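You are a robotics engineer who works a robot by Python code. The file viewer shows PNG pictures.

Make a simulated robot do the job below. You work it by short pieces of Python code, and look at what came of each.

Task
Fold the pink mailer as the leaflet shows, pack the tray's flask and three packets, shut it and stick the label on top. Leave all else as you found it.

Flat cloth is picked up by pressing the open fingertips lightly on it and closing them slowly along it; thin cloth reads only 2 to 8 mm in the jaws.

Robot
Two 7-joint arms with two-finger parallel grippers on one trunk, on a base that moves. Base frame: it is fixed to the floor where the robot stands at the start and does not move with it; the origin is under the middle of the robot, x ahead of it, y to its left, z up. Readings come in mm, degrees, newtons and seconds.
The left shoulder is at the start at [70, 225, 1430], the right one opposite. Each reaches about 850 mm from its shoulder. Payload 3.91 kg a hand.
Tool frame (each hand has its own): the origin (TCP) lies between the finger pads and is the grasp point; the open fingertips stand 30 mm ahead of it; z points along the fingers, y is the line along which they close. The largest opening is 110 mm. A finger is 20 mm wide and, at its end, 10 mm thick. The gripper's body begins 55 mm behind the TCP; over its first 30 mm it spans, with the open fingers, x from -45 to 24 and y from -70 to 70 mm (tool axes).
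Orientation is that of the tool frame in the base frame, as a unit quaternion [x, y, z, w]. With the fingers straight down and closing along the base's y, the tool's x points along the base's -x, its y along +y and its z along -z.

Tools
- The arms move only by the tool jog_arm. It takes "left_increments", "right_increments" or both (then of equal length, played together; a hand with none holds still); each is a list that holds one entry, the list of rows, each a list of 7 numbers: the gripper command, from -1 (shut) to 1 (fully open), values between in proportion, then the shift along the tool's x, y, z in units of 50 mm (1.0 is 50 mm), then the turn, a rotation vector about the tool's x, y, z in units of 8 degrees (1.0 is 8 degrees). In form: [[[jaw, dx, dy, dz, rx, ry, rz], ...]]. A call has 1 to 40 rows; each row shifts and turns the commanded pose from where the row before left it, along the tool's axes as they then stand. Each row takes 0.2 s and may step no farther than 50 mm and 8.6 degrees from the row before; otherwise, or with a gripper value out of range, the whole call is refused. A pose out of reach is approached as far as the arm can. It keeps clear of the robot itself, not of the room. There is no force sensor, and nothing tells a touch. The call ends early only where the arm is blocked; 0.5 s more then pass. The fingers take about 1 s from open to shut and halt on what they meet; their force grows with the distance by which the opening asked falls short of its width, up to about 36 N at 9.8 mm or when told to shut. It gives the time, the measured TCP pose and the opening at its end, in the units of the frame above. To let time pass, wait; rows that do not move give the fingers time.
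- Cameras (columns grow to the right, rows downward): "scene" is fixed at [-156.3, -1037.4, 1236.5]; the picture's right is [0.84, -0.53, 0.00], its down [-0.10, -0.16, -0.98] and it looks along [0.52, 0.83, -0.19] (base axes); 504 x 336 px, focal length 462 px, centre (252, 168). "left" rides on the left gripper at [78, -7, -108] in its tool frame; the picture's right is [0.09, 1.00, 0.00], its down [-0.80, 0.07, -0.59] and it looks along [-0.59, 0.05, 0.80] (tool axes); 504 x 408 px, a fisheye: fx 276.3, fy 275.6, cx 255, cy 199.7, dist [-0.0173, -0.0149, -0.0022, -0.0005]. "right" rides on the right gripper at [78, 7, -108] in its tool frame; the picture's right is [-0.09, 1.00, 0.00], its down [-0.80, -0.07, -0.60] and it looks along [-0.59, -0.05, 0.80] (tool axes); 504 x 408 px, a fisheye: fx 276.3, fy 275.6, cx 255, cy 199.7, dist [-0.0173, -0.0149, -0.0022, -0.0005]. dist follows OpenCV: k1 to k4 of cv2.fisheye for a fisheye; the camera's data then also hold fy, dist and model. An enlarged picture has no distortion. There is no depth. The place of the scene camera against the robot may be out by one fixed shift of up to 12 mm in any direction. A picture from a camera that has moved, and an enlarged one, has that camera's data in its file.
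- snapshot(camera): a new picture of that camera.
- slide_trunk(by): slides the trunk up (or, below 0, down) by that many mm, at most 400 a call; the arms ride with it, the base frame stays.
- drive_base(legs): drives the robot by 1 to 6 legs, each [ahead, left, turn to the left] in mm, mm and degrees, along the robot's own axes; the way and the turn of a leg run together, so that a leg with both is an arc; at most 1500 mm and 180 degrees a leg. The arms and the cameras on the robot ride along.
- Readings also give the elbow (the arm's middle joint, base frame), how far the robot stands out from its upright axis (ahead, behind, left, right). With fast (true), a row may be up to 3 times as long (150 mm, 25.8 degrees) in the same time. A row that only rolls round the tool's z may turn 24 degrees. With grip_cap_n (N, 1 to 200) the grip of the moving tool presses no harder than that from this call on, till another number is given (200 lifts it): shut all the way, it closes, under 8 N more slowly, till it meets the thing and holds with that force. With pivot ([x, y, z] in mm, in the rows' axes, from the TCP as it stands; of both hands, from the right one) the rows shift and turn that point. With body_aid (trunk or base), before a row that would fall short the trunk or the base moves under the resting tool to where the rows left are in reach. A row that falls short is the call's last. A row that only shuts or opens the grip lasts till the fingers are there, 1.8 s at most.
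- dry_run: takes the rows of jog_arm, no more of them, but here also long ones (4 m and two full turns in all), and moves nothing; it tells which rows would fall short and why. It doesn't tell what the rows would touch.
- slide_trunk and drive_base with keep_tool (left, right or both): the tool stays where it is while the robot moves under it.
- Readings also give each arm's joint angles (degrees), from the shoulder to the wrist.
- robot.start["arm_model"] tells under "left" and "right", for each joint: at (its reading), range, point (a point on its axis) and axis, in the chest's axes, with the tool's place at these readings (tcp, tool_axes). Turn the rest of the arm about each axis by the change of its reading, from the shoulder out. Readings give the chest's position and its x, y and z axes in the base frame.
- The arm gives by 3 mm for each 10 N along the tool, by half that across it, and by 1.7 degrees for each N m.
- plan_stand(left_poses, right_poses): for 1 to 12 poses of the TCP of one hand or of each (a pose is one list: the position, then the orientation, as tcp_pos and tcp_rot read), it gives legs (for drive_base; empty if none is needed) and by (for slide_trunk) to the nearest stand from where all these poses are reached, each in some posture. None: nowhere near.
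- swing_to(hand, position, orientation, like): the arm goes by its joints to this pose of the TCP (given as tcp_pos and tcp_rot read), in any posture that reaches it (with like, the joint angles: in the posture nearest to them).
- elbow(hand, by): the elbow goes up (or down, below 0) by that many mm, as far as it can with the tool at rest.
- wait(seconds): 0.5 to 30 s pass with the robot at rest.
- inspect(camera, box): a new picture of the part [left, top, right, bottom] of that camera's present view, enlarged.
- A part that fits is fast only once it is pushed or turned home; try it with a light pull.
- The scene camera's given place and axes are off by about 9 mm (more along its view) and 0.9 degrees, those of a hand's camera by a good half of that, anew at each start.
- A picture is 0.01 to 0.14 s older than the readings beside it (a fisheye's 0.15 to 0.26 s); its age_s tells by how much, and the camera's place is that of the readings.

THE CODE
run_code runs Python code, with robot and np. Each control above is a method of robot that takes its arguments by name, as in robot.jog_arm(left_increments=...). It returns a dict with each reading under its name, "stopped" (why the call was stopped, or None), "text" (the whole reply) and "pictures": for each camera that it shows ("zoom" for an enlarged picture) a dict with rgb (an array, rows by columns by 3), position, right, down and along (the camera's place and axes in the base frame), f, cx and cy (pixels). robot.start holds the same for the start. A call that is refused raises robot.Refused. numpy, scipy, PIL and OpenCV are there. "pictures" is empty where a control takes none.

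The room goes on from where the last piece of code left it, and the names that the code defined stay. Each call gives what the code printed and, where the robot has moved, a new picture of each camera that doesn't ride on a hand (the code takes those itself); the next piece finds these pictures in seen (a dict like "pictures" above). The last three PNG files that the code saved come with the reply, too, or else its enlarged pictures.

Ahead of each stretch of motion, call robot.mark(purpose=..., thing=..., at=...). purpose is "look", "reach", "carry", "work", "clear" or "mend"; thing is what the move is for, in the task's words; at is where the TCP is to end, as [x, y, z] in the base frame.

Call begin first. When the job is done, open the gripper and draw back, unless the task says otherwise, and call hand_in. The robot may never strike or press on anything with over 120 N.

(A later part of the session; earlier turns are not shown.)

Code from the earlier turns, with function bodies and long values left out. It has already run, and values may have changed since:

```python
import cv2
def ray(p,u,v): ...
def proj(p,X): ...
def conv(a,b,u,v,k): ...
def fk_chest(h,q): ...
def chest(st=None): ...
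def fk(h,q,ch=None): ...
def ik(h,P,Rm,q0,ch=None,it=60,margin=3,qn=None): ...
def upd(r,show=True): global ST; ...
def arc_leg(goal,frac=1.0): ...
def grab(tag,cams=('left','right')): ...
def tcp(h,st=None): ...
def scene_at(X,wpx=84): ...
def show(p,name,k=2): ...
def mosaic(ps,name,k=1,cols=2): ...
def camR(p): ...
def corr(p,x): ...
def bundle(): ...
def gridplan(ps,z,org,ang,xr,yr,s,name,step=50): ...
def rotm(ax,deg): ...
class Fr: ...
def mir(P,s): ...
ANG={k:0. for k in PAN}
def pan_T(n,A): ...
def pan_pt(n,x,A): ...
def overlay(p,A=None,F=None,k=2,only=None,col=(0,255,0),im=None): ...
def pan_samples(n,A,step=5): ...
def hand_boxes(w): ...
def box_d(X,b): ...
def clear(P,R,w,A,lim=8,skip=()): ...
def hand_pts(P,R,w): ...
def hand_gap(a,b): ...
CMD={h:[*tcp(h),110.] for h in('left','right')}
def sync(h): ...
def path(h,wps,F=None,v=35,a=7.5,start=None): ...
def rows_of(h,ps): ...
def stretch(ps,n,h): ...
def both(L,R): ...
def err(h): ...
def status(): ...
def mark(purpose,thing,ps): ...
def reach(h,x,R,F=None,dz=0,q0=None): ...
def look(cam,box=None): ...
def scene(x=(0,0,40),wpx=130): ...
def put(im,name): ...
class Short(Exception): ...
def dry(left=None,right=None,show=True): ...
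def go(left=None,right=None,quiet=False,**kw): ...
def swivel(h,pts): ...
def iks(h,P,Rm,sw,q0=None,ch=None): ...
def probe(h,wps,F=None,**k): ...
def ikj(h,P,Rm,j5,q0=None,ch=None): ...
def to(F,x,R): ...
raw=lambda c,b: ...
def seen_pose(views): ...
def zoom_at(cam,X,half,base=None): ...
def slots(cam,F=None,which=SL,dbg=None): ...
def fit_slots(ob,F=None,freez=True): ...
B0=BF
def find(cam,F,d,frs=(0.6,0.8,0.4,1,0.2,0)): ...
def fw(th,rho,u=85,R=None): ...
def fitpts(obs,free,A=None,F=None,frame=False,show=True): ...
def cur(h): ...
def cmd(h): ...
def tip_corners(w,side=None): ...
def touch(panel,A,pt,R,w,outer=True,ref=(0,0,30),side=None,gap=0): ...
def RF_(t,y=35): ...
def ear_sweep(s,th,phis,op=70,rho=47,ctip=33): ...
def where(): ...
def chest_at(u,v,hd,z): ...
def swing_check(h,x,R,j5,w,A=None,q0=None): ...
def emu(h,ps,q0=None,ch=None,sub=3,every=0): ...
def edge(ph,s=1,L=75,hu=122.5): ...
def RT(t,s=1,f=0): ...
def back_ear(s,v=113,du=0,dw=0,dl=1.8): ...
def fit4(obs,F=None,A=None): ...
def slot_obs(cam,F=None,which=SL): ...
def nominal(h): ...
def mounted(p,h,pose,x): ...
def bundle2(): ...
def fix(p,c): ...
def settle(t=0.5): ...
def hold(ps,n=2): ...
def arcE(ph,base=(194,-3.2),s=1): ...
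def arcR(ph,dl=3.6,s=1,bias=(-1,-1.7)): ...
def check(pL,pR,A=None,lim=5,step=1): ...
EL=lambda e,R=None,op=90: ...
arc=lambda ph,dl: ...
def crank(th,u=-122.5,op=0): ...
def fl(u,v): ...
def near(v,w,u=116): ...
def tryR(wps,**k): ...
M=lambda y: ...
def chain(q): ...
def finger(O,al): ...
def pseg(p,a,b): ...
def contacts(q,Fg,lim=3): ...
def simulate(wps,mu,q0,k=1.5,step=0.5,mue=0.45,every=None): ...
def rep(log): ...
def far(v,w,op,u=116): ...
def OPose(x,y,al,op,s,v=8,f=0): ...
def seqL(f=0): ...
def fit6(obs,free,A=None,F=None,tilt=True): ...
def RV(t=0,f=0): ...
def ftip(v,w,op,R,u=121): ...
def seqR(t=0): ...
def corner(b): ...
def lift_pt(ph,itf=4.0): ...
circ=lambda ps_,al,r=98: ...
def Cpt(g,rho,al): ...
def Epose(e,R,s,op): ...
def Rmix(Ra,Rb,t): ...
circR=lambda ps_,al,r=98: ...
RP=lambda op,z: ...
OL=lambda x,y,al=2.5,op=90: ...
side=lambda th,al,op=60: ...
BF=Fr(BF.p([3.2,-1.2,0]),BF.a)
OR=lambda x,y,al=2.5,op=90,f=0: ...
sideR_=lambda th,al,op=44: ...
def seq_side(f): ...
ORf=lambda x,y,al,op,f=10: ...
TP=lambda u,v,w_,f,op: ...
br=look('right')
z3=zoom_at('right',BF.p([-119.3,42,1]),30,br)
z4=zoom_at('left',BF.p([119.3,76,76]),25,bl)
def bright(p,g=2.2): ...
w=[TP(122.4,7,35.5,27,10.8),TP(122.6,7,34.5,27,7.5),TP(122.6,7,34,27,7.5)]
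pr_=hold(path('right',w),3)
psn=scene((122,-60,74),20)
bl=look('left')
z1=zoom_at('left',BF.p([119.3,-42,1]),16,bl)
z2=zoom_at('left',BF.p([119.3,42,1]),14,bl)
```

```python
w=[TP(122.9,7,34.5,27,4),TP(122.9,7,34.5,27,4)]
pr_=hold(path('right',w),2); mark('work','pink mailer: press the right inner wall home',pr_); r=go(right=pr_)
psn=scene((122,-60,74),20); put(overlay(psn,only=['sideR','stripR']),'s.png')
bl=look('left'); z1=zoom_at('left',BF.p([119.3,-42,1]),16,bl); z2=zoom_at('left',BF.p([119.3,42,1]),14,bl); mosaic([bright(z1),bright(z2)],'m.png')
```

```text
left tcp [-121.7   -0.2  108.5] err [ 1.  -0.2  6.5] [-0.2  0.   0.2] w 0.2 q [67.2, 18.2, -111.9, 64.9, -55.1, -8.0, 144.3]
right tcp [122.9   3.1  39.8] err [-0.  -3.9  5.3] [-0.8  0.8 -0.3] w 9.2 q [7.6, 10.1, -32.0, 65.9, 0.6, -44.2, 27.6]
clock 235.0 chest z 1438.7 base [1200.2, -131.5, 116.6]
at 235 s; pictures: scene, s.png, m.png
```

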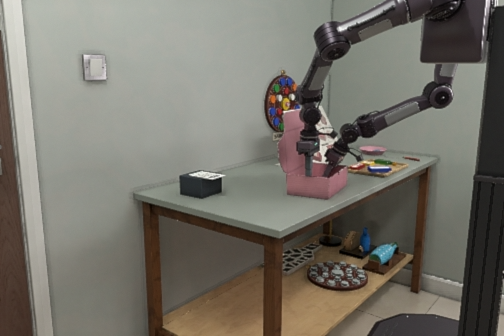

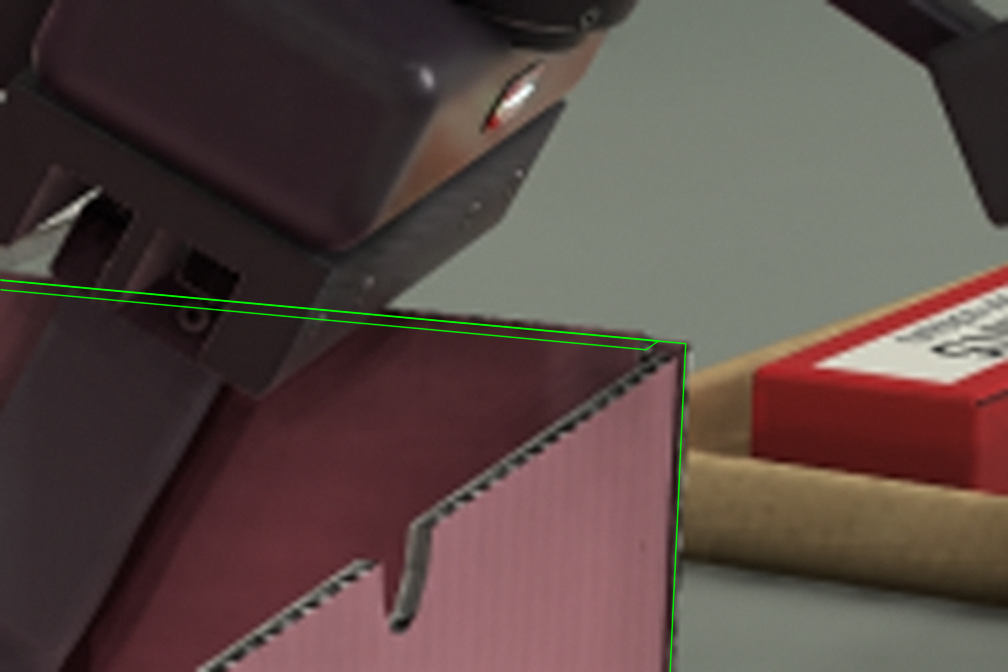

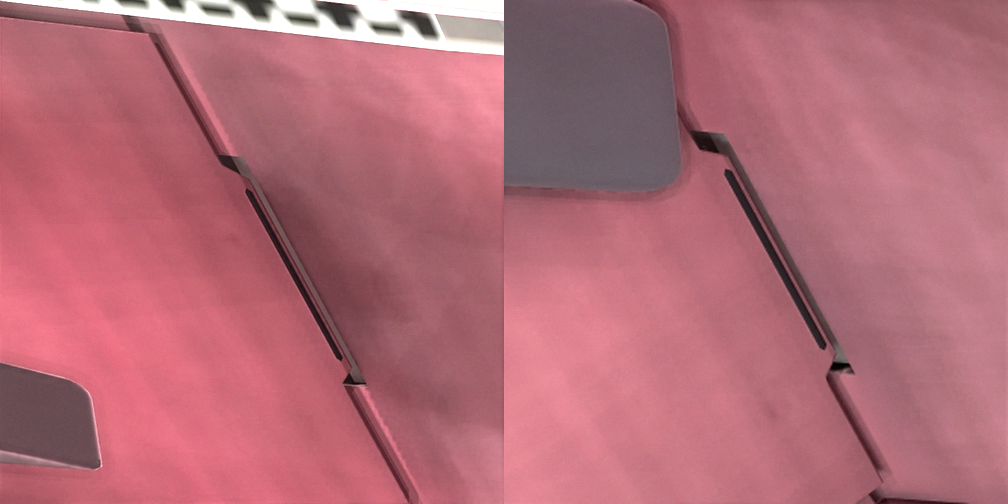

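```python
w=[([123.6,7,34.3],RT(-3.3,1,27),4),([124.4,7,33.8],RT(-4.6,1,27),4)]
pr_=hold(path('right',w),2); mark('work','pink mailer: press the right inner wall home',pr_); r=go(right=pr_)
psn=scene((122,-60,74),20); put(overlay(psn,only=['sideR','stripR']),'s.png')
bl=look('left'); z1=zoom_at('left',BF.p([119.3,-42,1]),16,bl); z2=zoom_at('left',BF.p([119.3,42,1]),14,bl)
br=look('right'); z3=zoom_at('right',BF.p([-119.3,60,1]),14,br); z4=zoom_at('left',BF.p([-119.3,-42,1]),20,bl)
mosaic([bright(z1),bright(z2),bright(z3),bright(z4)],'m.png')
```

```text
left tcp [-121.7   -0.2  108.5] err [ 1.  -0.2  6.5] [-0.2  0.   0.2] w 0.2 q [67.2, 18.2, -111.9, 64.8, -55.0, -7.9, 144.2]
right tcp [123.    3.1  39.7] err [-1.4 -3.9  5.9] [-0.6  2.4  0.4] w 9.9 q [8.0, 10.2, -33.0, 65.6, 1.5, -44.4, 26.9]
clock 235.9 chest z 1438.8 base [1200.3, -131.5, 116.6]
at 236 s; pictures: scene, s.png, m.png
```

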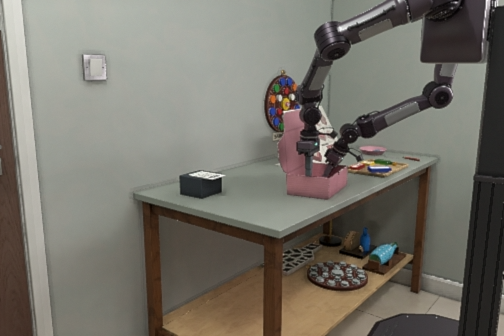

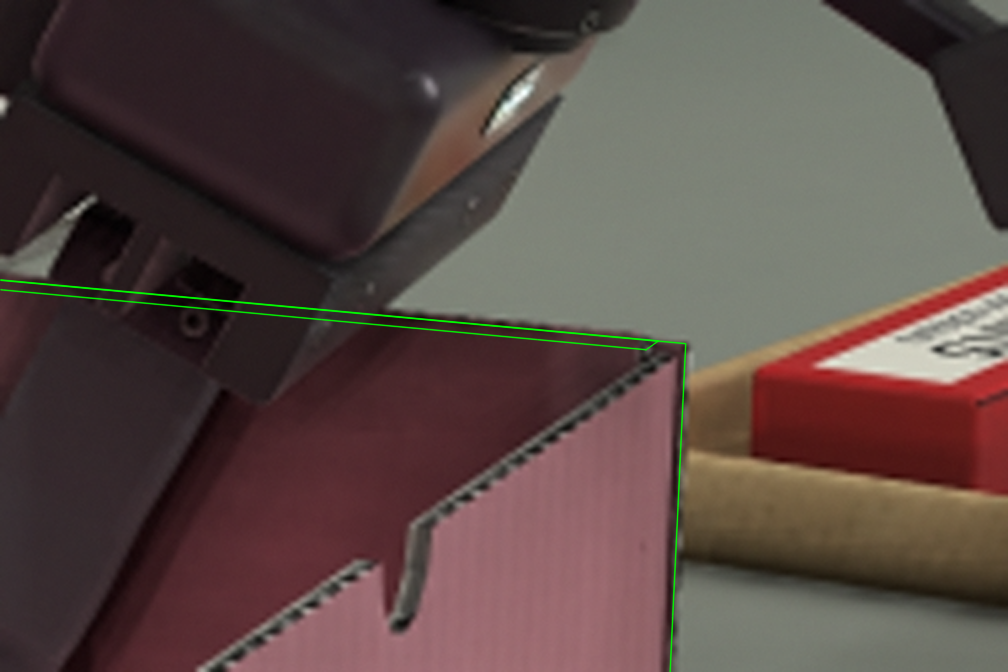

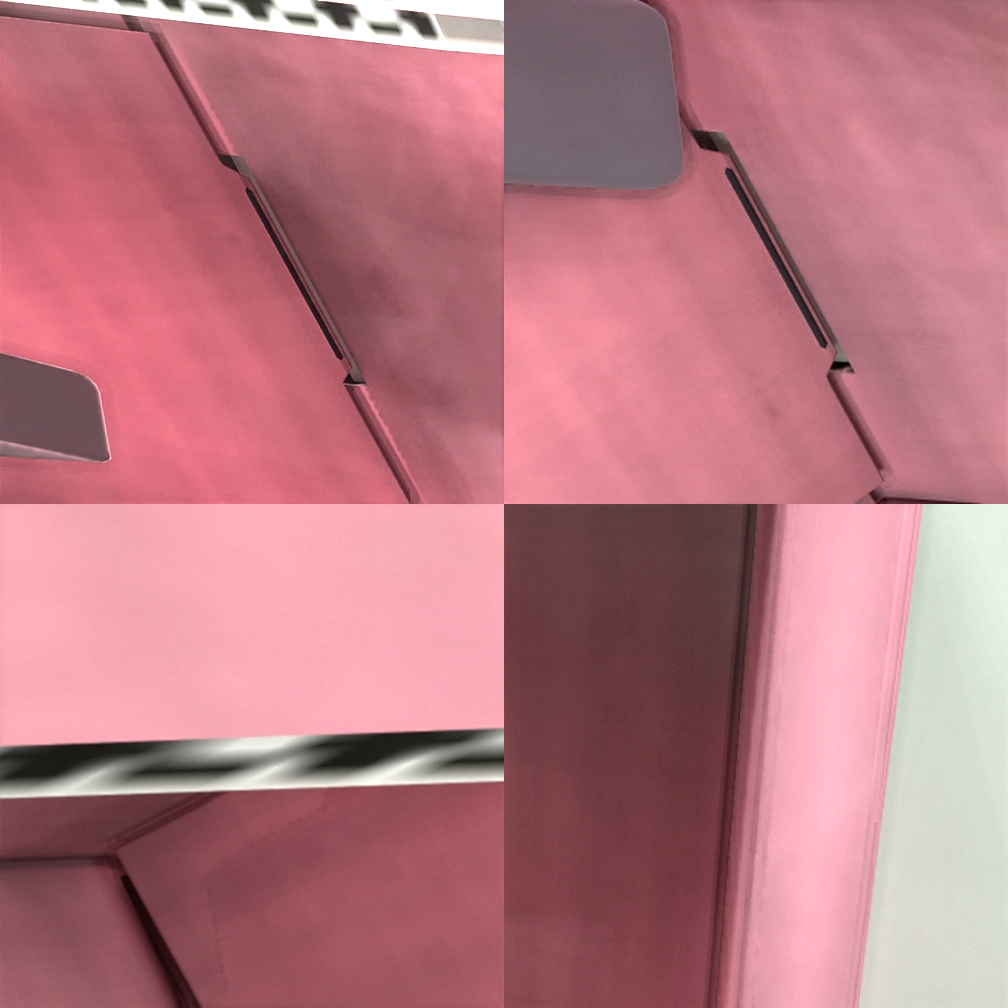

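```python
w=[([123,7,37],RT(-2,1,27),10),([122.4,7,38],RT(-1,1,27),22),([122,5,48],RT(0,1,26),24),([122,0,62],RT(0,1,24),24)]
pr_=hold(path('right',w),2); mark('clear','pink mailer: let go of the right wall',pr_); r=go(right=pr_)
psn=scene((122,-60,74),20); put(overlay(psn,only=['sideR','stripR']),'s.png')
bl=look('left'); z1=zoom_at('left',BF.p([119.3,-42,1]),16,bl); z2=zoom_at('left',BF.p([119.3,42,1]),14,bl)
mosaic([bright(z1),bright(z2)],'m.png')
```

```text
left tcp [-121.7   -0.   108.5] err [ 1.  -0.   6.5] [-0.2  0.   0.2] w 0.2 q [67.3, 18.4, -111.9, 65.3, -55.2, -8.1, 144.5]
right tcp [121.7  -2.8  59.2] err [-0.3 -2.8 -2.8] [-0.2 -0.1  0.1] w 24.2 q [5.4, 10.7, -28.7, 72.2, -3.7, -49.8, 28.1]
clock 237.9 chest z 1439.1 base [1200.2, -131.5, 116.6]
at 238 s; pictures: scene, s.png, m.png
```

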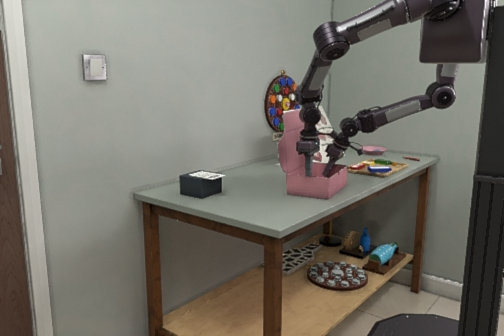

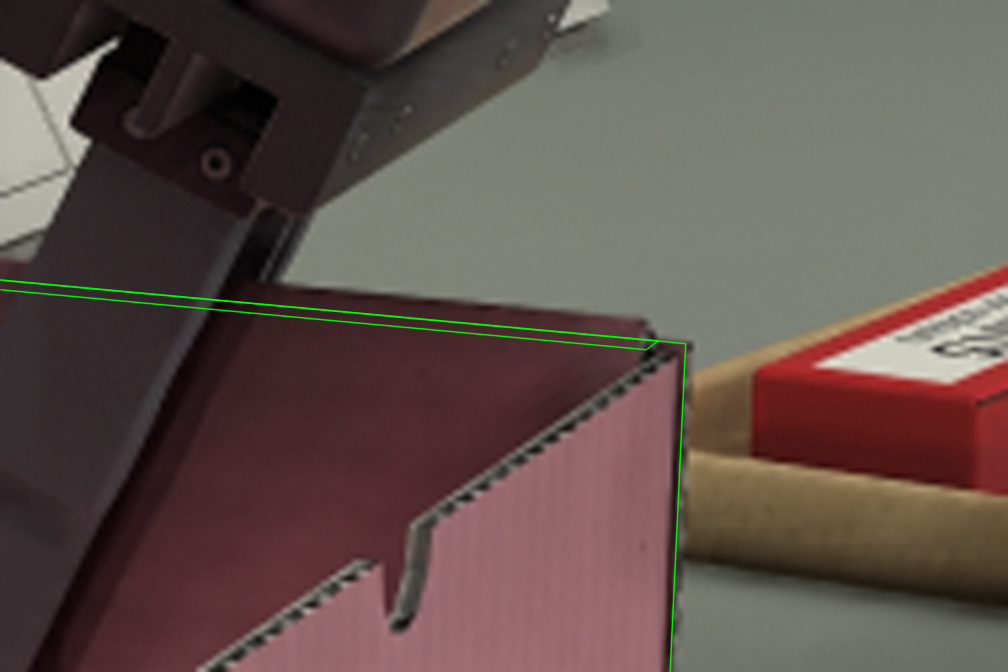

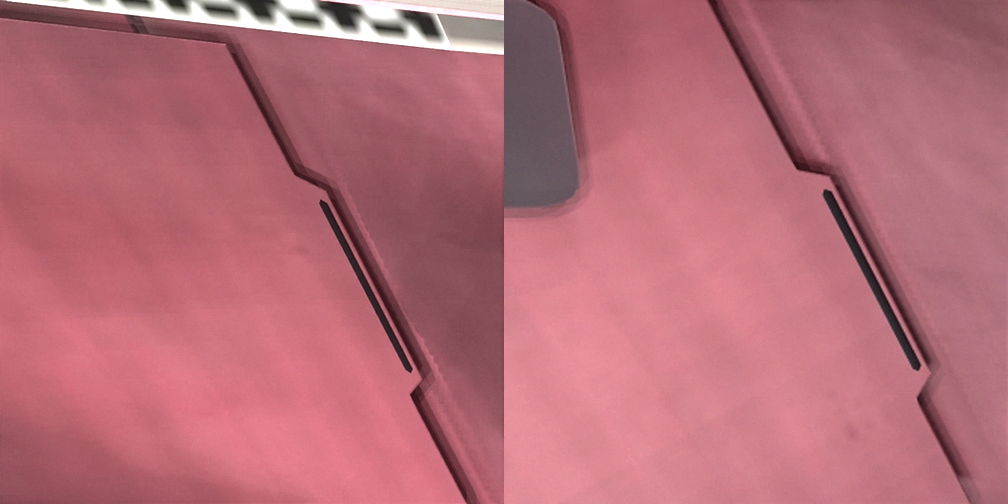

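```python
for z,v_ in((z1,-42),(z2,42)):
    P0=proj(z,BF.p([117.2,v_,1.25])); print(P0.round(1),'du',(proj(z,BF.p([118.2,v_,1.25]))-P0).round(2),'dw',(proj(z,BF.p([117.2,v_,2.25]))-P0).round(2),'dv',(proj(z,BF.p([117.2,v_+1,1.25]))-P0).round(2))
def onw(z,uv,w_):
    o,d=ray(z,*uv); return BF.i(o+d*(BF.o[2]+w_-o[2])/d[2]).round(1)
def onu(z,uv,u_):
    o,d=ray(z,*uv); o=BF.i(o); d=BF.R.T@d; return (o+d*(u_-o[0])/d[0]).round(1)
print('slot near',onw(z1,(243,157),1.25),onw(z1,(366,383),1.25),onw(z2,(723-504,132),1.25),onw(z2,(853-504,372),1.25))
print('slot far?',onw(z1,(221,156),1.25),onw(z2,(693-504,131),1.25))
un=onw(z1,(366,383),1.25)[0]
for nm,uv in(('S5 edge',(347,383)),('S5 line',(341,358)),('S1 edge',(341,383)),('S3 edge',(353,383))): print(nm,[onu(z1,uv,un+g)[2]-1.25 for g in(0.5,1,1.5,2)])
big=zoom_at('left',BF.p([112,-42,2]),9,bl); put(cv2.resize(bright(big),None,fx=2,fy=2,interpolation=cv2.INTER_CUBIC),'m.png')
```

```text
[313.7 283.1] du [-6.36 -0.58] dw [-6.08  0.6 ] dv [3.79 6.9 ]
[300.5 265.7] du [-8.3 -0.6] dw [-6.56  3.43] dv [3.98 7.25]
slot near [117.4 -59.2   1.2] [117.6 -26.9   1.2] [118.2  24.5   1.2] [118.5  57.3   1.2]
slot far? [120.8 -59.1   1.2] [121.7  24.6   1.2]
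S5 edge [np.float64(2.65), np.float64(2.15), np.float64(1.75), np.float64(1.25)]
S5 line [np.float64(1.35), np.float64(0.9500000000000002), np.float64(0.44999999999999996), np.float64(-0.050000000000000044)]
S1 edge [np.float64(3.55), np.float64(3.1500000000000004), np.float64(2.65), np.float64(2.25)]
S3 edge [np.float64(1.65), np.float64(1.25), np.float64(0.75), np.float64(0.25)]
at 238 s; pictures: m.png
```

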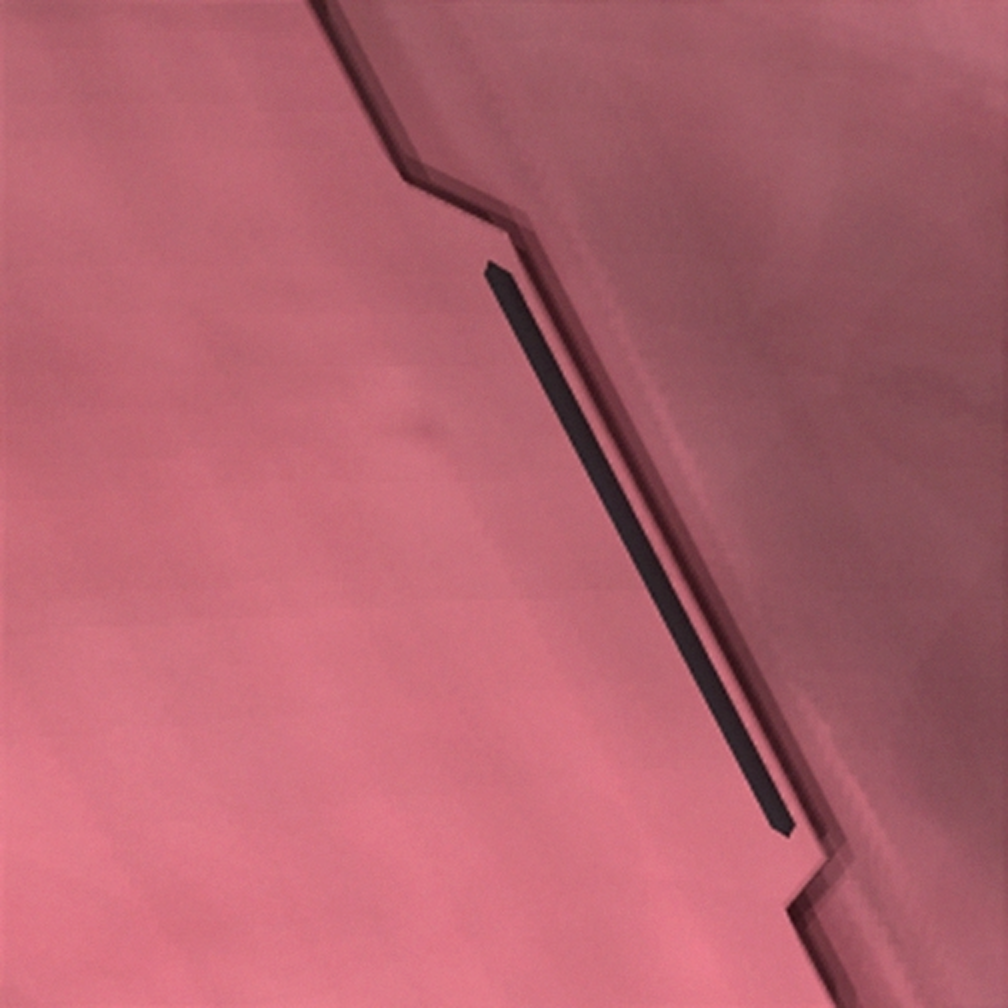

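```python
sync('right')
def lip_pose(uc,lipw,al,f,op,vl=-32,ul=119.8):
    R=RT(al,1,f); c=R@np.array([10,op/2,30.]); l0=R@np.array([24,0,-55.]); ly=R[:,1]
    u=uc-c[0]; t=(ul-(u+l0[0]))/ly[0]; l=l0+t*ly
    P=np.array([u,vl-l[1],lipw-l[2]]); return (P,R,op)
def info(p):
    P,R,op=p; c=P+R@[10,op/2,30]; low=hand_pts(P,R,op)[:,2].min()
    ridge=np.array([[126.8,v,78.5] for v in np.linspace(-76,76,60)]); X=(ridge-P)@R
    b=hand_boxes(op); d=min(box_d(X,b[k]).min() for k in b if k.endswith('-1'))
    print(P.round(1),'corner',c.round(1),'low',round(low,1),'outer gap',round(d,1),{k:v for k,v in clear(P,R,op,ANG,lim=6).items() if 'front' in k or 'back' in k})
wl=[lip_pose(111,96,-5,27,30),lip_pose(115,88,-10,30,36),lip_pose(119,83.5,-14,33,36),lip_pose(120.3,80,-14,33,36),lip_pose(120.5,76,-14,33,36),lip_pose(120.5,73,-14,33,36),lip_pose(120.5,71,-14,33,36)]
info((*cmd('right'),24))
for p in wl: info(p)
pr_=hold(path('right',wl),2); dry(right=pr_)
```

```text
[121.7  -2.8  59.2] corner [1.097e+02 1.000e-01 2.770e+01] low 27.6 outer gap 6.8 {}
[123.2  14.4  58. ] corner [111.   19.1  25.6] low 24.7 outer gap 9.6 {}
[127.3  16.3  53.1] corner [115.   22.6  19.5] low 17.8 outer gap 14.1 {}
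[129.1  18.1  51.7] corner [119.   26.   17.7] low 15.3 outer gap 13.7 {}
[130.4  18.1  48.6] corner [120.3  26.   14.5] low 12.1 outer gap 14.2 {}
[130.6  18.1  44.6] corner [120.5  26.   10.6] low 8.1 outer gap 13.5 {}
[130.6  18.1  41.6] corner [120.5  26.    7.6] low 5.1 outer gap 12.7 {}
[130.6  18.1  39.6] corner [120.5  26.    5.6] low 3.1 outer gap 12.2 {}
every row is in reach
at 238 s; pictures: scene
```

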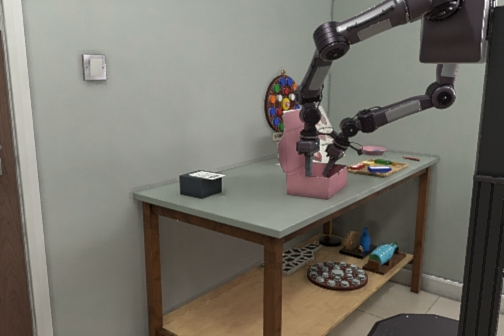

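```python
wl=[lip_pose(111,96,-5,27,27),lip_pose(115,88,-10,30,29),lip_pose(119,84,-14,33,29),lip_pose(120.3,80.5,-14,33,29),lip_pose(120.5,77,-14,33,29),lip_pose(120.5,73.5,-14,33,29),lip_pose(120.5,70.5,-14,33,29)]
pr_=hold(path('right',wl),2); mark('work','pink mailer: press the right inner wall home',pr_); r=go(right=pr_)
psn=scene((122,-60,74),20); put(overlay(psn,only=['sideR','stripR']),'s.png')
bl=look('left'); z1=zoom_at('left',BF.p([119.3,-42,1]),16,bl); z2=zoom_at('left',BF.p([119.3,42,1]),14,bl)
mosaic([bright(z1),bright(z2)],'m.png')
```

```text
left tcp [-120.7    0.8  109.3] err [2.  0.8 7.3] [-0.1 -0.1  0.2] w 0.2 q [67.2, 18.3, -111.8, 65.1, -54.9, -8.0, 144.3]
right tcp [125.5  17.7  44.1] err [-1.7 -0.4  5.8] [-0.4  0.1  0.1] w 29.7 q [13.4, 11.6, -49.4, 61.3, 19.4, -44.1, 24.9]
clock 239.9 chest z 1438.2 base [1200.2, -131.4, 116.6]
at 240 s; pictures: scene, s.png, m.png
```

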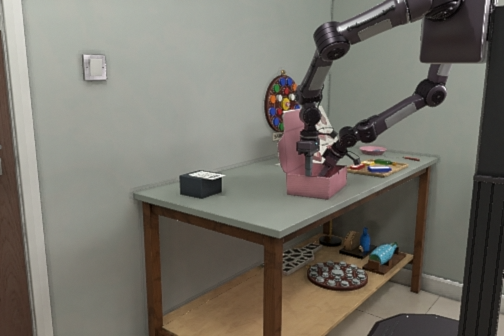

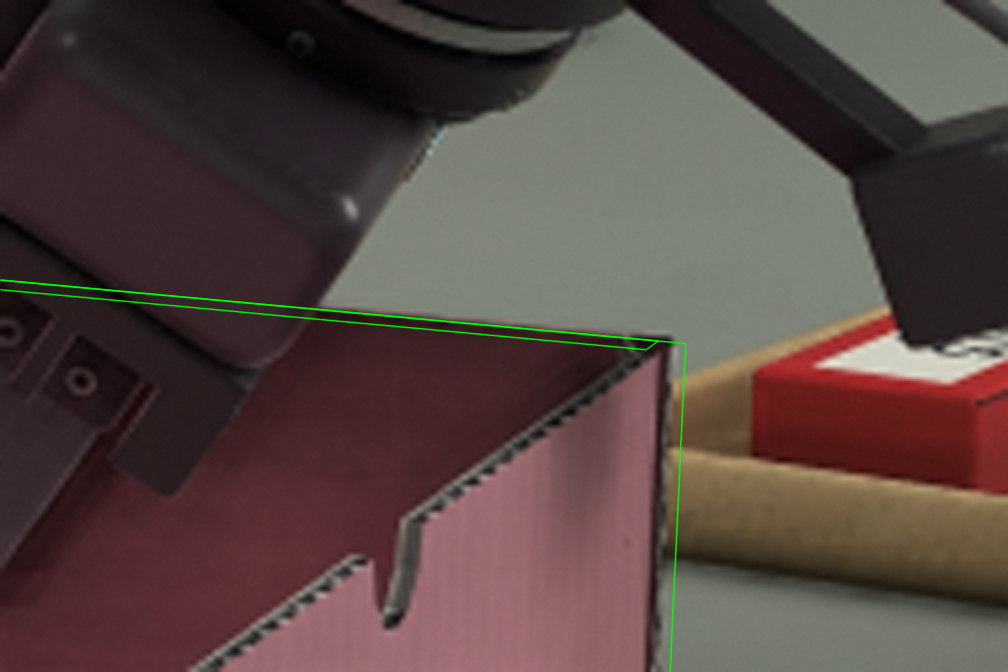

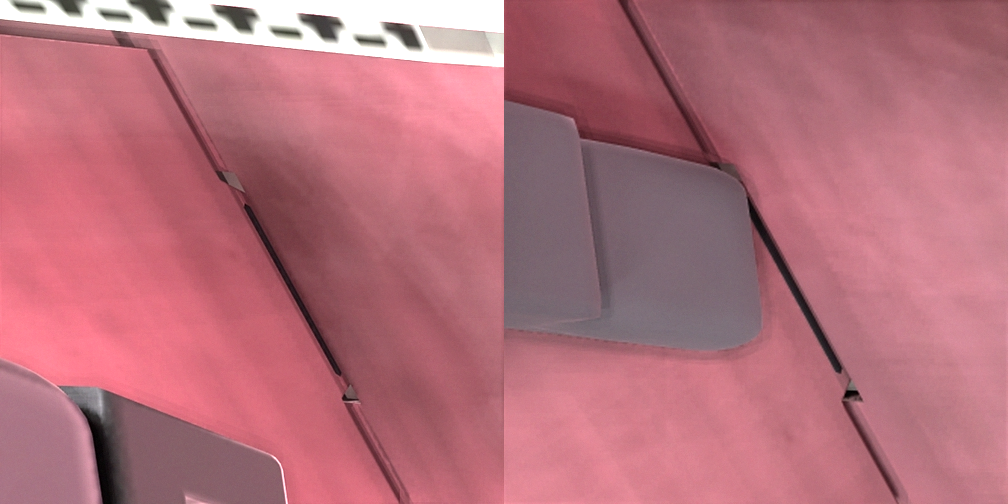

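```python
wl=[lip_pose(121.6,69.5,-14,33,29,ul=120.3),lip_pose(122,68.5,-14,33,29,ul=120.5)]
pr_=hold(path('right',wl),2); mark('work','pink mailer: press the right inner wall home',pr_); r=go(right=pr_)
psn=scene((122,-60,74),20); put(overlay(psn,only=['sideR','stripR']),'s.png')
bl=look('left'); z1=zoom_at('left',BF.p([119.3,-42,1]),16,bl); z2=zoom_at('left',BF.p([119.3,42,1]),14,bl)
mosaic([bright(z1),bright(z2)],'m.png')
```

```text
left tcp [-120.7    0.8  109.3] err [2.  0.8 7.3] [-0.  -0.2  0.2] w 0.2 q [67.2, 18.2, -111.8, 64.9, -54.9, -7.9, 144.3]
right tcp [125.6  17.8  43.7] err [-3.1 -0.3  7.2] [-0.7  0.1  0.1] w 29.7 q [13.5, 11.5, -49.2, 61.1, 19.1, -44.1, 25.0]
clock 240.8 chest z 1438.4 base [1200.2, -131.5, 116.6]
at 241 s; pictures: scene, s.png, m.png
```

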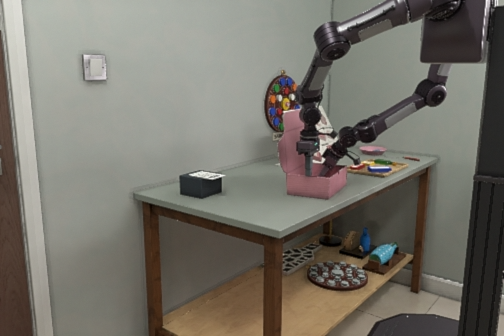

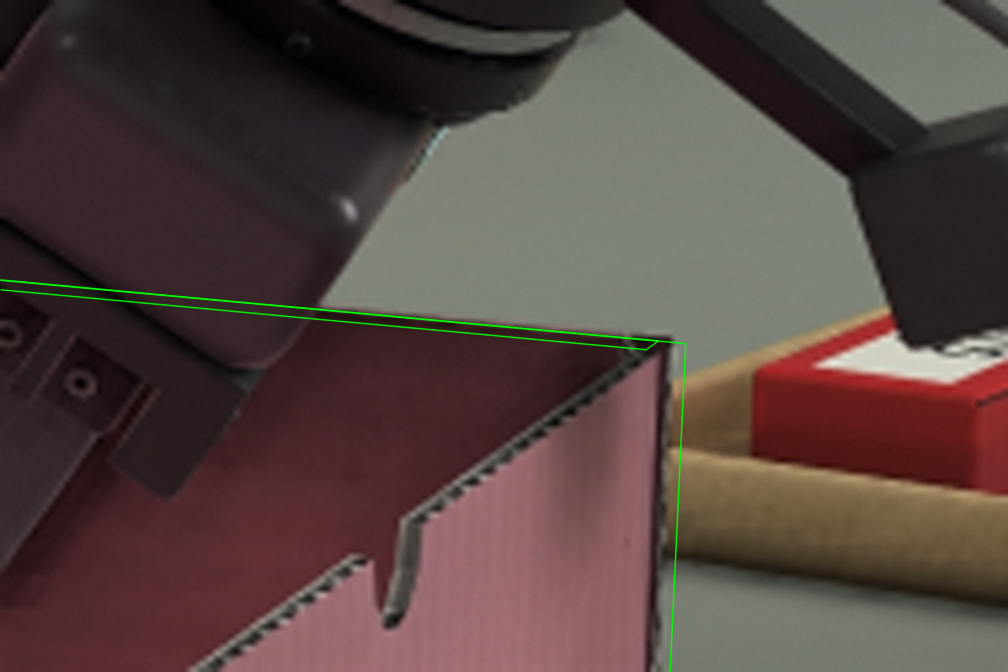

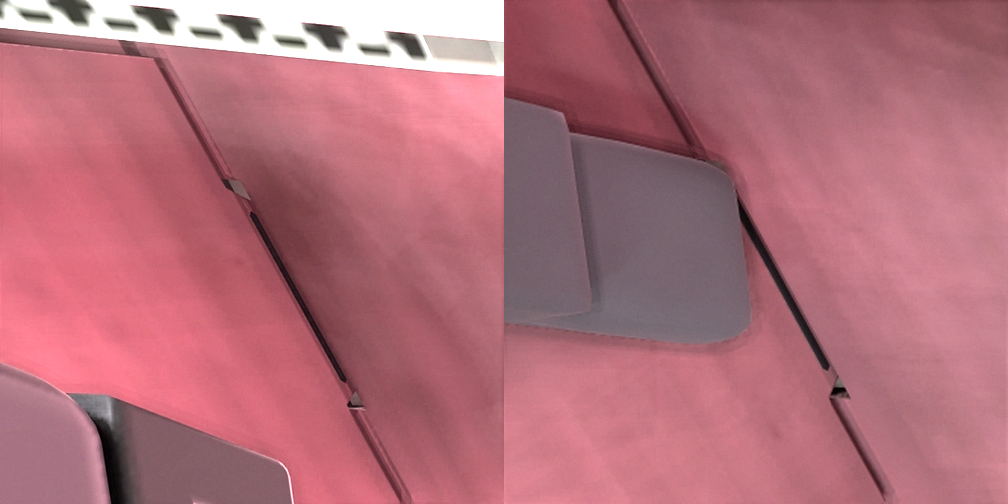

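```python
wl=[lip_pose(118,75,-14,33,29),lip_pose(113,80,-12,32,29),lip_pose(110,92,-7,29,29)]
pr_=hold(path('right',wl),2); mark('clear','pink mailer: let go of the right wall',pr_); r=go(right=pr_)
psn=scene((122,-60,74),20); put(overlay(psn,only=['sideR','stripR']),'s.png')
bl=look('left'); z1=zoom_at('left',BF.p([119.3,-42,1]),16,bl); z2=zoom_at('left',BF.p([119.3,42,1]),14,bl)
mosaic([bright(z1),bright(z2)],'m.png')
```

```text
left tcp [-120.5    0.8  109.3] err [2.2 0.8 7.3] [-0.3 -0.   0.2] w 0.2 q [67.3, 18.4, -111.8, 65.4, -55.1, -8.1, 144.5]
right tcp [120.2  14.   55.6] err [-0.5 -1.7  0.2] [-0.1 -0.1  0.1] w 29.5 q [10.1, 12.3, -40.6, 67.9, 9.1, -47.2, 27.1]
clock 242.6 chest z 1438.3 base [1200.2, -131.4, 116.6]
at 243 s; pictures: scene, s.png, m.png
```

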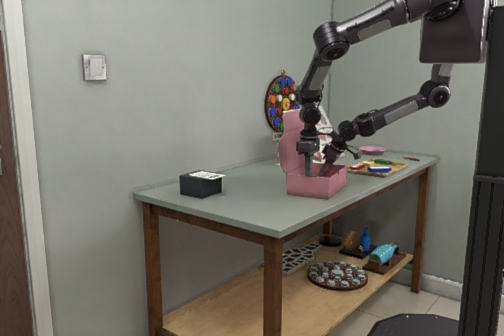

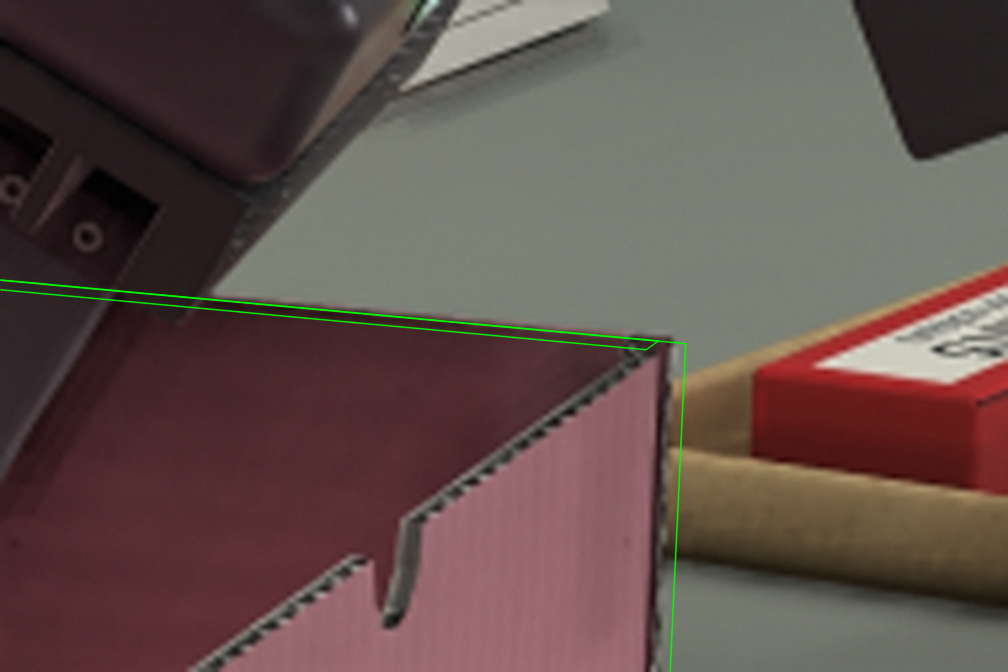

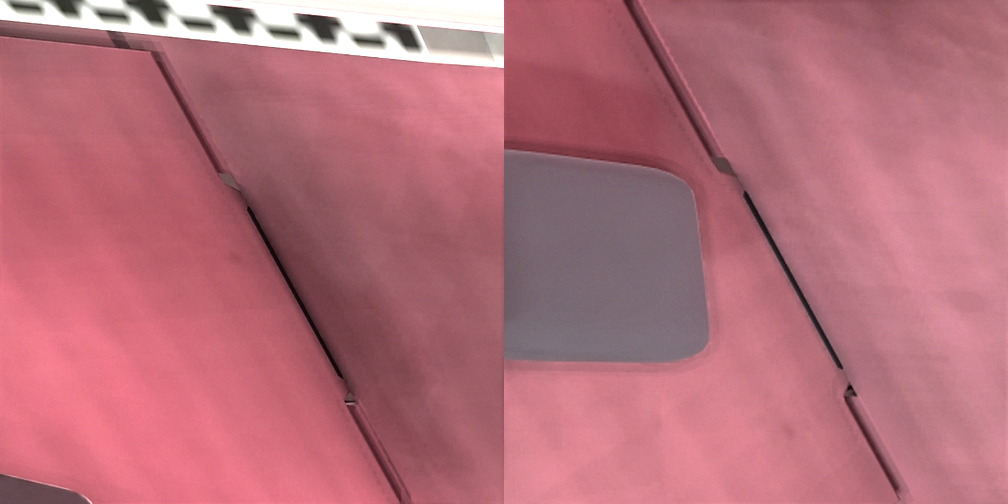

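```python
status()
where()
print(ANG)
print(BF.o if hasattr(BF,'o') else vars(BF))
```

```text
left tcp [-120.5    0.8  109.3] err [2.2 0.8 7.3] [-0.3 -0.   0.2] w 0.2 q [67.3, 18.4, -111.8, 65.4, -55.1, -8.1, 144.5]
right tcp [120.2  14.   55.6] err [-0.5 -1.7  0.2] [-0.1 -0.1  0.1] w 29.5 q [10.1, 12.3, -40.6, 67.9, 9.1, -47.2, 27.1]
clock 242.6 chest z 1438.3 base [1200.2, -131.4, 116.6]
robot in box frame [ -53. -487.] -5.5 shoulders [[-268.0, -398.0, 657.0], [180.0, -441.0, 656.0]] gap to table edge -331
<lambda> (x, y, al=2.5, op=90)
{'floor': 0.0, 'front': 90, 'back': 85, 'lid': 0, 'tuck': 0.0, 'earFR': 90, 'earBR': 90, 'sideR': 90, 'stripR': 90, 'innerR': 90, 'dustR': 0.0, 'earFL': 90, 'earBL': 90, 'sideL': 90, 'stripL': 90, 'innerL': 90, 'dustL': 0.0}
[986.00136894 309.54143875 782.04534072]
at 243 s; pictures: none, as the robot has not moved
```

```python
pS=look('scene'); pL=look('left'); pR=look('right')
show(pS,'s.png',2); show(pL,'l.png',2); show(pR,'r.png',2)
print(pS.keys())
```

```text
dict_keys(['position', 'right', 'down', 'along', 'f', 'cx', 'cy', 'age_s', 'rgb'])
at 243 s; pictures: s.png, l.png, r.png
```

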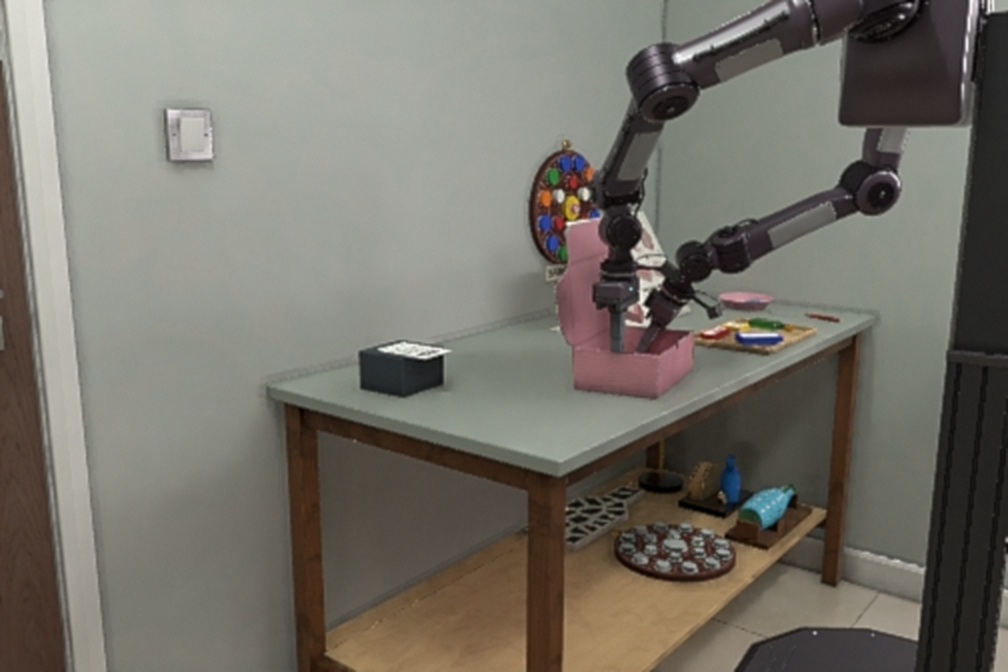

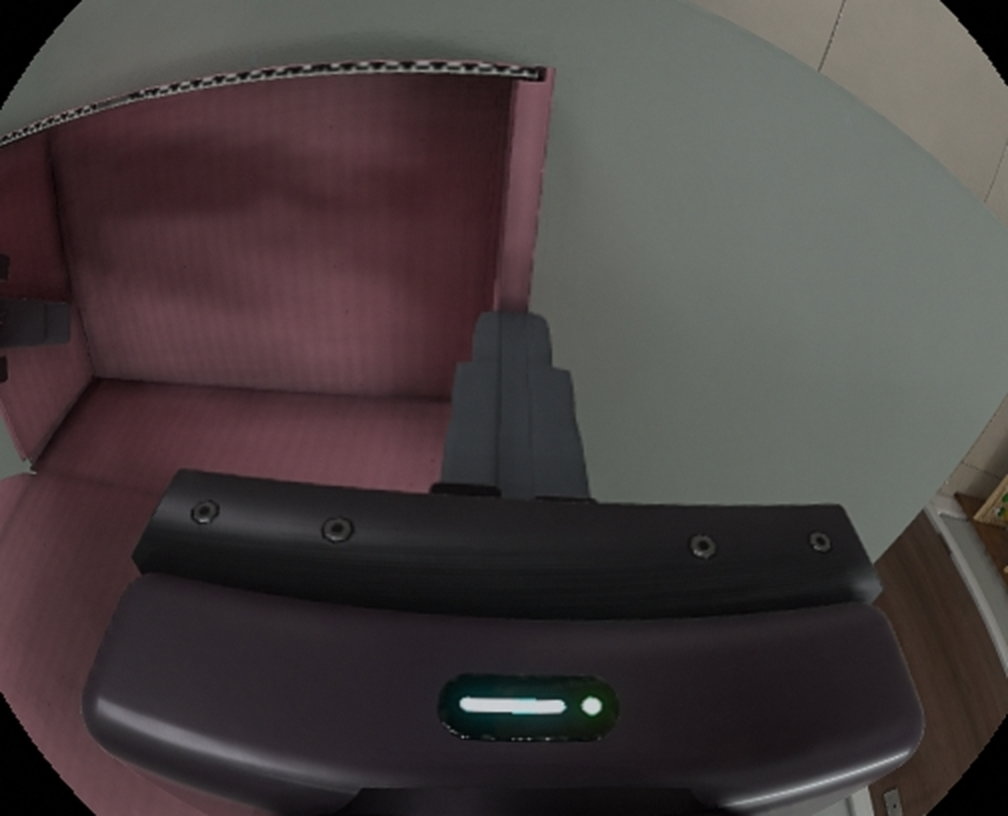

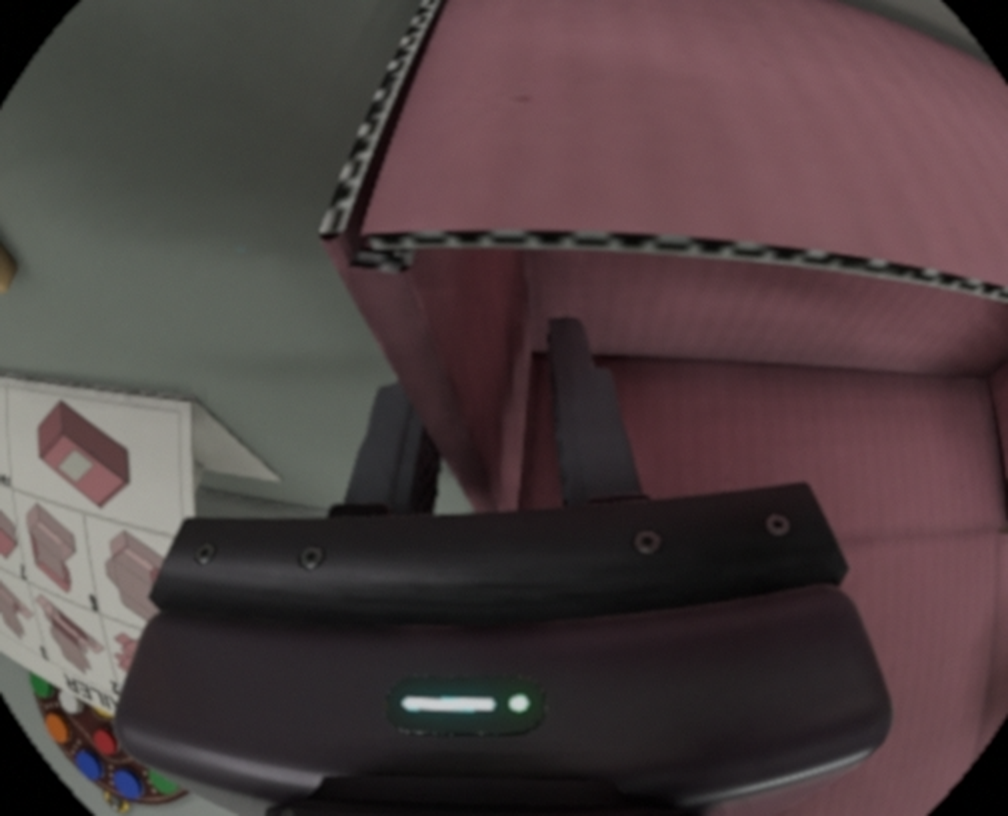

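```python
Xt=B0.p([540,-55,20])
u,v=proj(pS,Xt); print(u,v)
zt=look('scene',[u-42,v-28,u+42,v+28])
show(zt,'zt.png',2)
# left wall foot from right camera
for vv in (-40,0,40):
    print(proj(pR,BF.p([-118,vv,1.25])))
zl=look('right',[424,120,504,270])
put(cv2.resize(bright(zl,1.8),None,fx=2,fy=2,interpolation=cv2.INTER_CUBIC),'zl.png')
print(zl['rgb'].shape)
```

```text
375.507259224362 164.88488288927437
[556.79300101 123.71703077]
[535.60737868 149.56795791]
[513.35653338 171.97052762]
(504, 504, 3)
at 243 s; pictures: zt.png, zl.png
```

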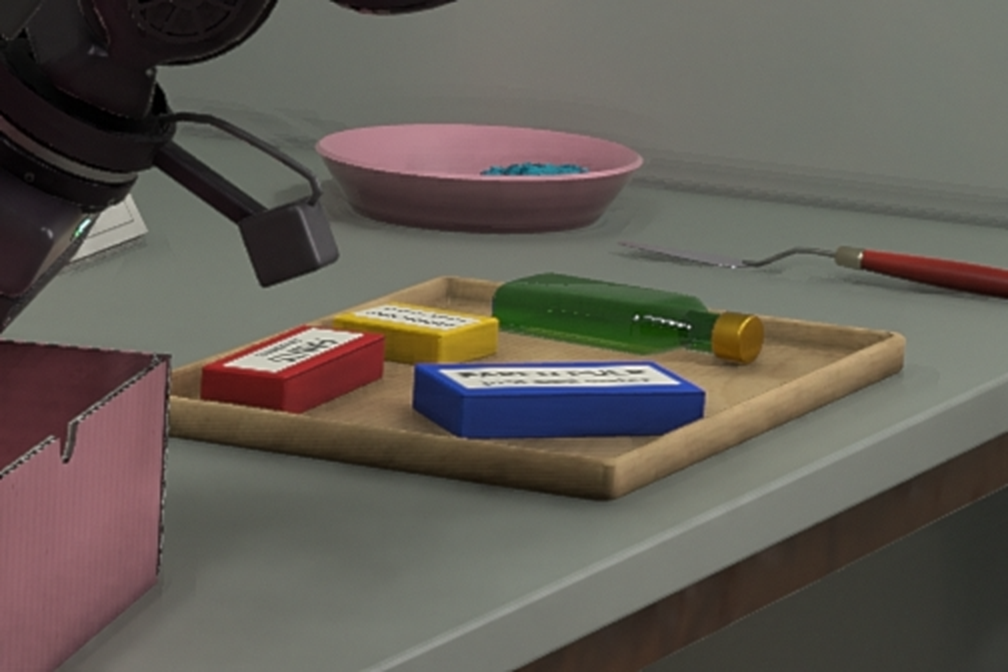

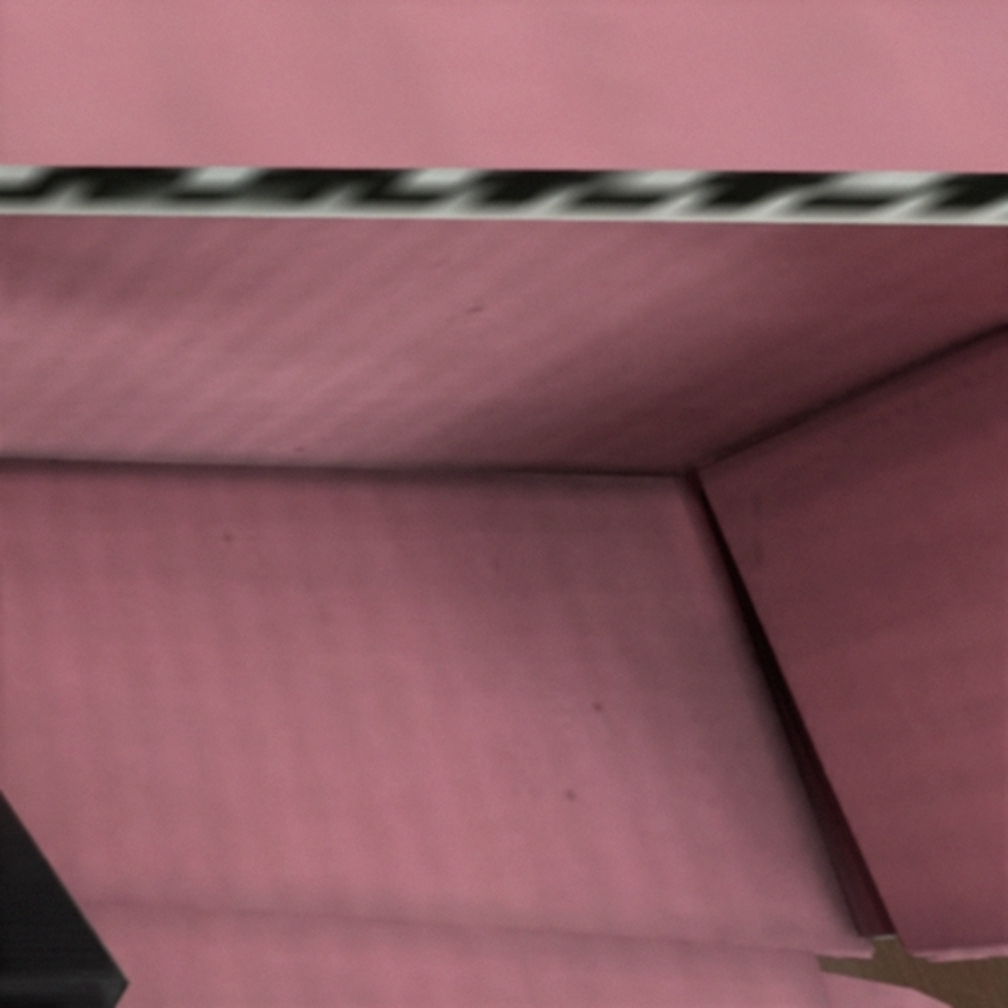

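```python
P0=BF.i(CMD['right'][0]); print(P0)
pr=path('right',[(P0+[-3,-8,45],RT(-5,1,26),34),(P0+[0,-12,85],RT(0,1,18),45),([150,-10,165],RT(0,1,12),60)])
check(None,pr,lim=4)
dry(None,pr)
```

```text
[120.60340501  15.65540208  55.35611951]
0 r [119.  12.  78.] 32 low 44 {} gap 109
1 r [118.   8. 100.] 34 low 67 {} gap 110
2 r [119.   6. 120.] 40 low 88 {} gap 116
3 r [121.   4. 140.] 45 low 109 {} gap 121
4 r [135.  -3. 153.] 52 low 121 {} gap 136
5 r [150. -10. 165.] 60 low 134 {} gap 151
every row is in reach
at 243 s; pictures: scene
```

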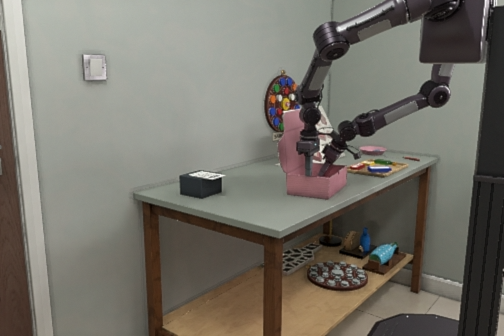

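```python
def vcam(h,P,R,ref=None):
    """virtual picture data of a hand camera at base-frame pose"""
    ref=ref or (pR if h=='right' else pL); P1,R1=REFP[h]
    q={k:v for k,v in ref.items() if k!='rgb'}; T=R@R1.T
    q['position']=P+T@(np.array(ref['position'])-P1)
    for k in('right','down','along'): q[k]=T@np.array(ref[k])
    return q
REFP={h:tcp(h) for h in('left','right')}; REFC={'left':pL,'right':pR}
pr=path('right',[(P0+[-2,-8,45],RT(-3,1,25),34),([122,2,150],RT(5,1,14),50)])
q=vcam('right',*pr[-1][:2],REFC['right'])
print([proj(q,BF.p([-118,vv,1.25])).round() for vv in(-70,-40,0,40,70)])
check(None,pr,lim=4)
mark('clear','pink mailer',pr)
go(None,hold(pr,2))
p1=look('right'); show(p1,'r.png',2)
z1=zoom_at('right',BF.p([-118,0,15]),55,p1); put(cv2.resize(bright(z1,2.0),None,fx=2,fy=2,interpolation=cv2.INTER_CUBIC),'z1.png')
```

```text
[array([453.,  23.]), array([449.,  46.]), array([443.,  75.]), array([435., 103.]), array([429., 122.])]
0 r [120.  12.  78.] 32 low 44 {} gap 112
1 r [119.   8. 100.] 34 low 68 {} gap 114
2 r [120.   5. 125.] 42 low 93 {} gap 122
3 r [122.   2. 150.] 50 low 116 {} gap 127
left tcp [-120.5    0.9  109.3] err [2.2 0.9 7.3] [-0.3 -0.   0.2] w 0.2 q [67.3, 18.4, -111.8, 65.4, -55.1, -8.1, 144.5]
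right tcp [121.8   1.7 152.3] err [-0.2 -0.3  2.3] [-0.2  0.2 -0.2] w 50.2 q [4.4, 0.9, -8.9, 85.5, -22.0, -74.4, 26.2]
clock 244.0 chest z 1438.3 base [1200.2, -131.4, 116.6]
at 244 s; pictures: scene, r.png, z1.png
```

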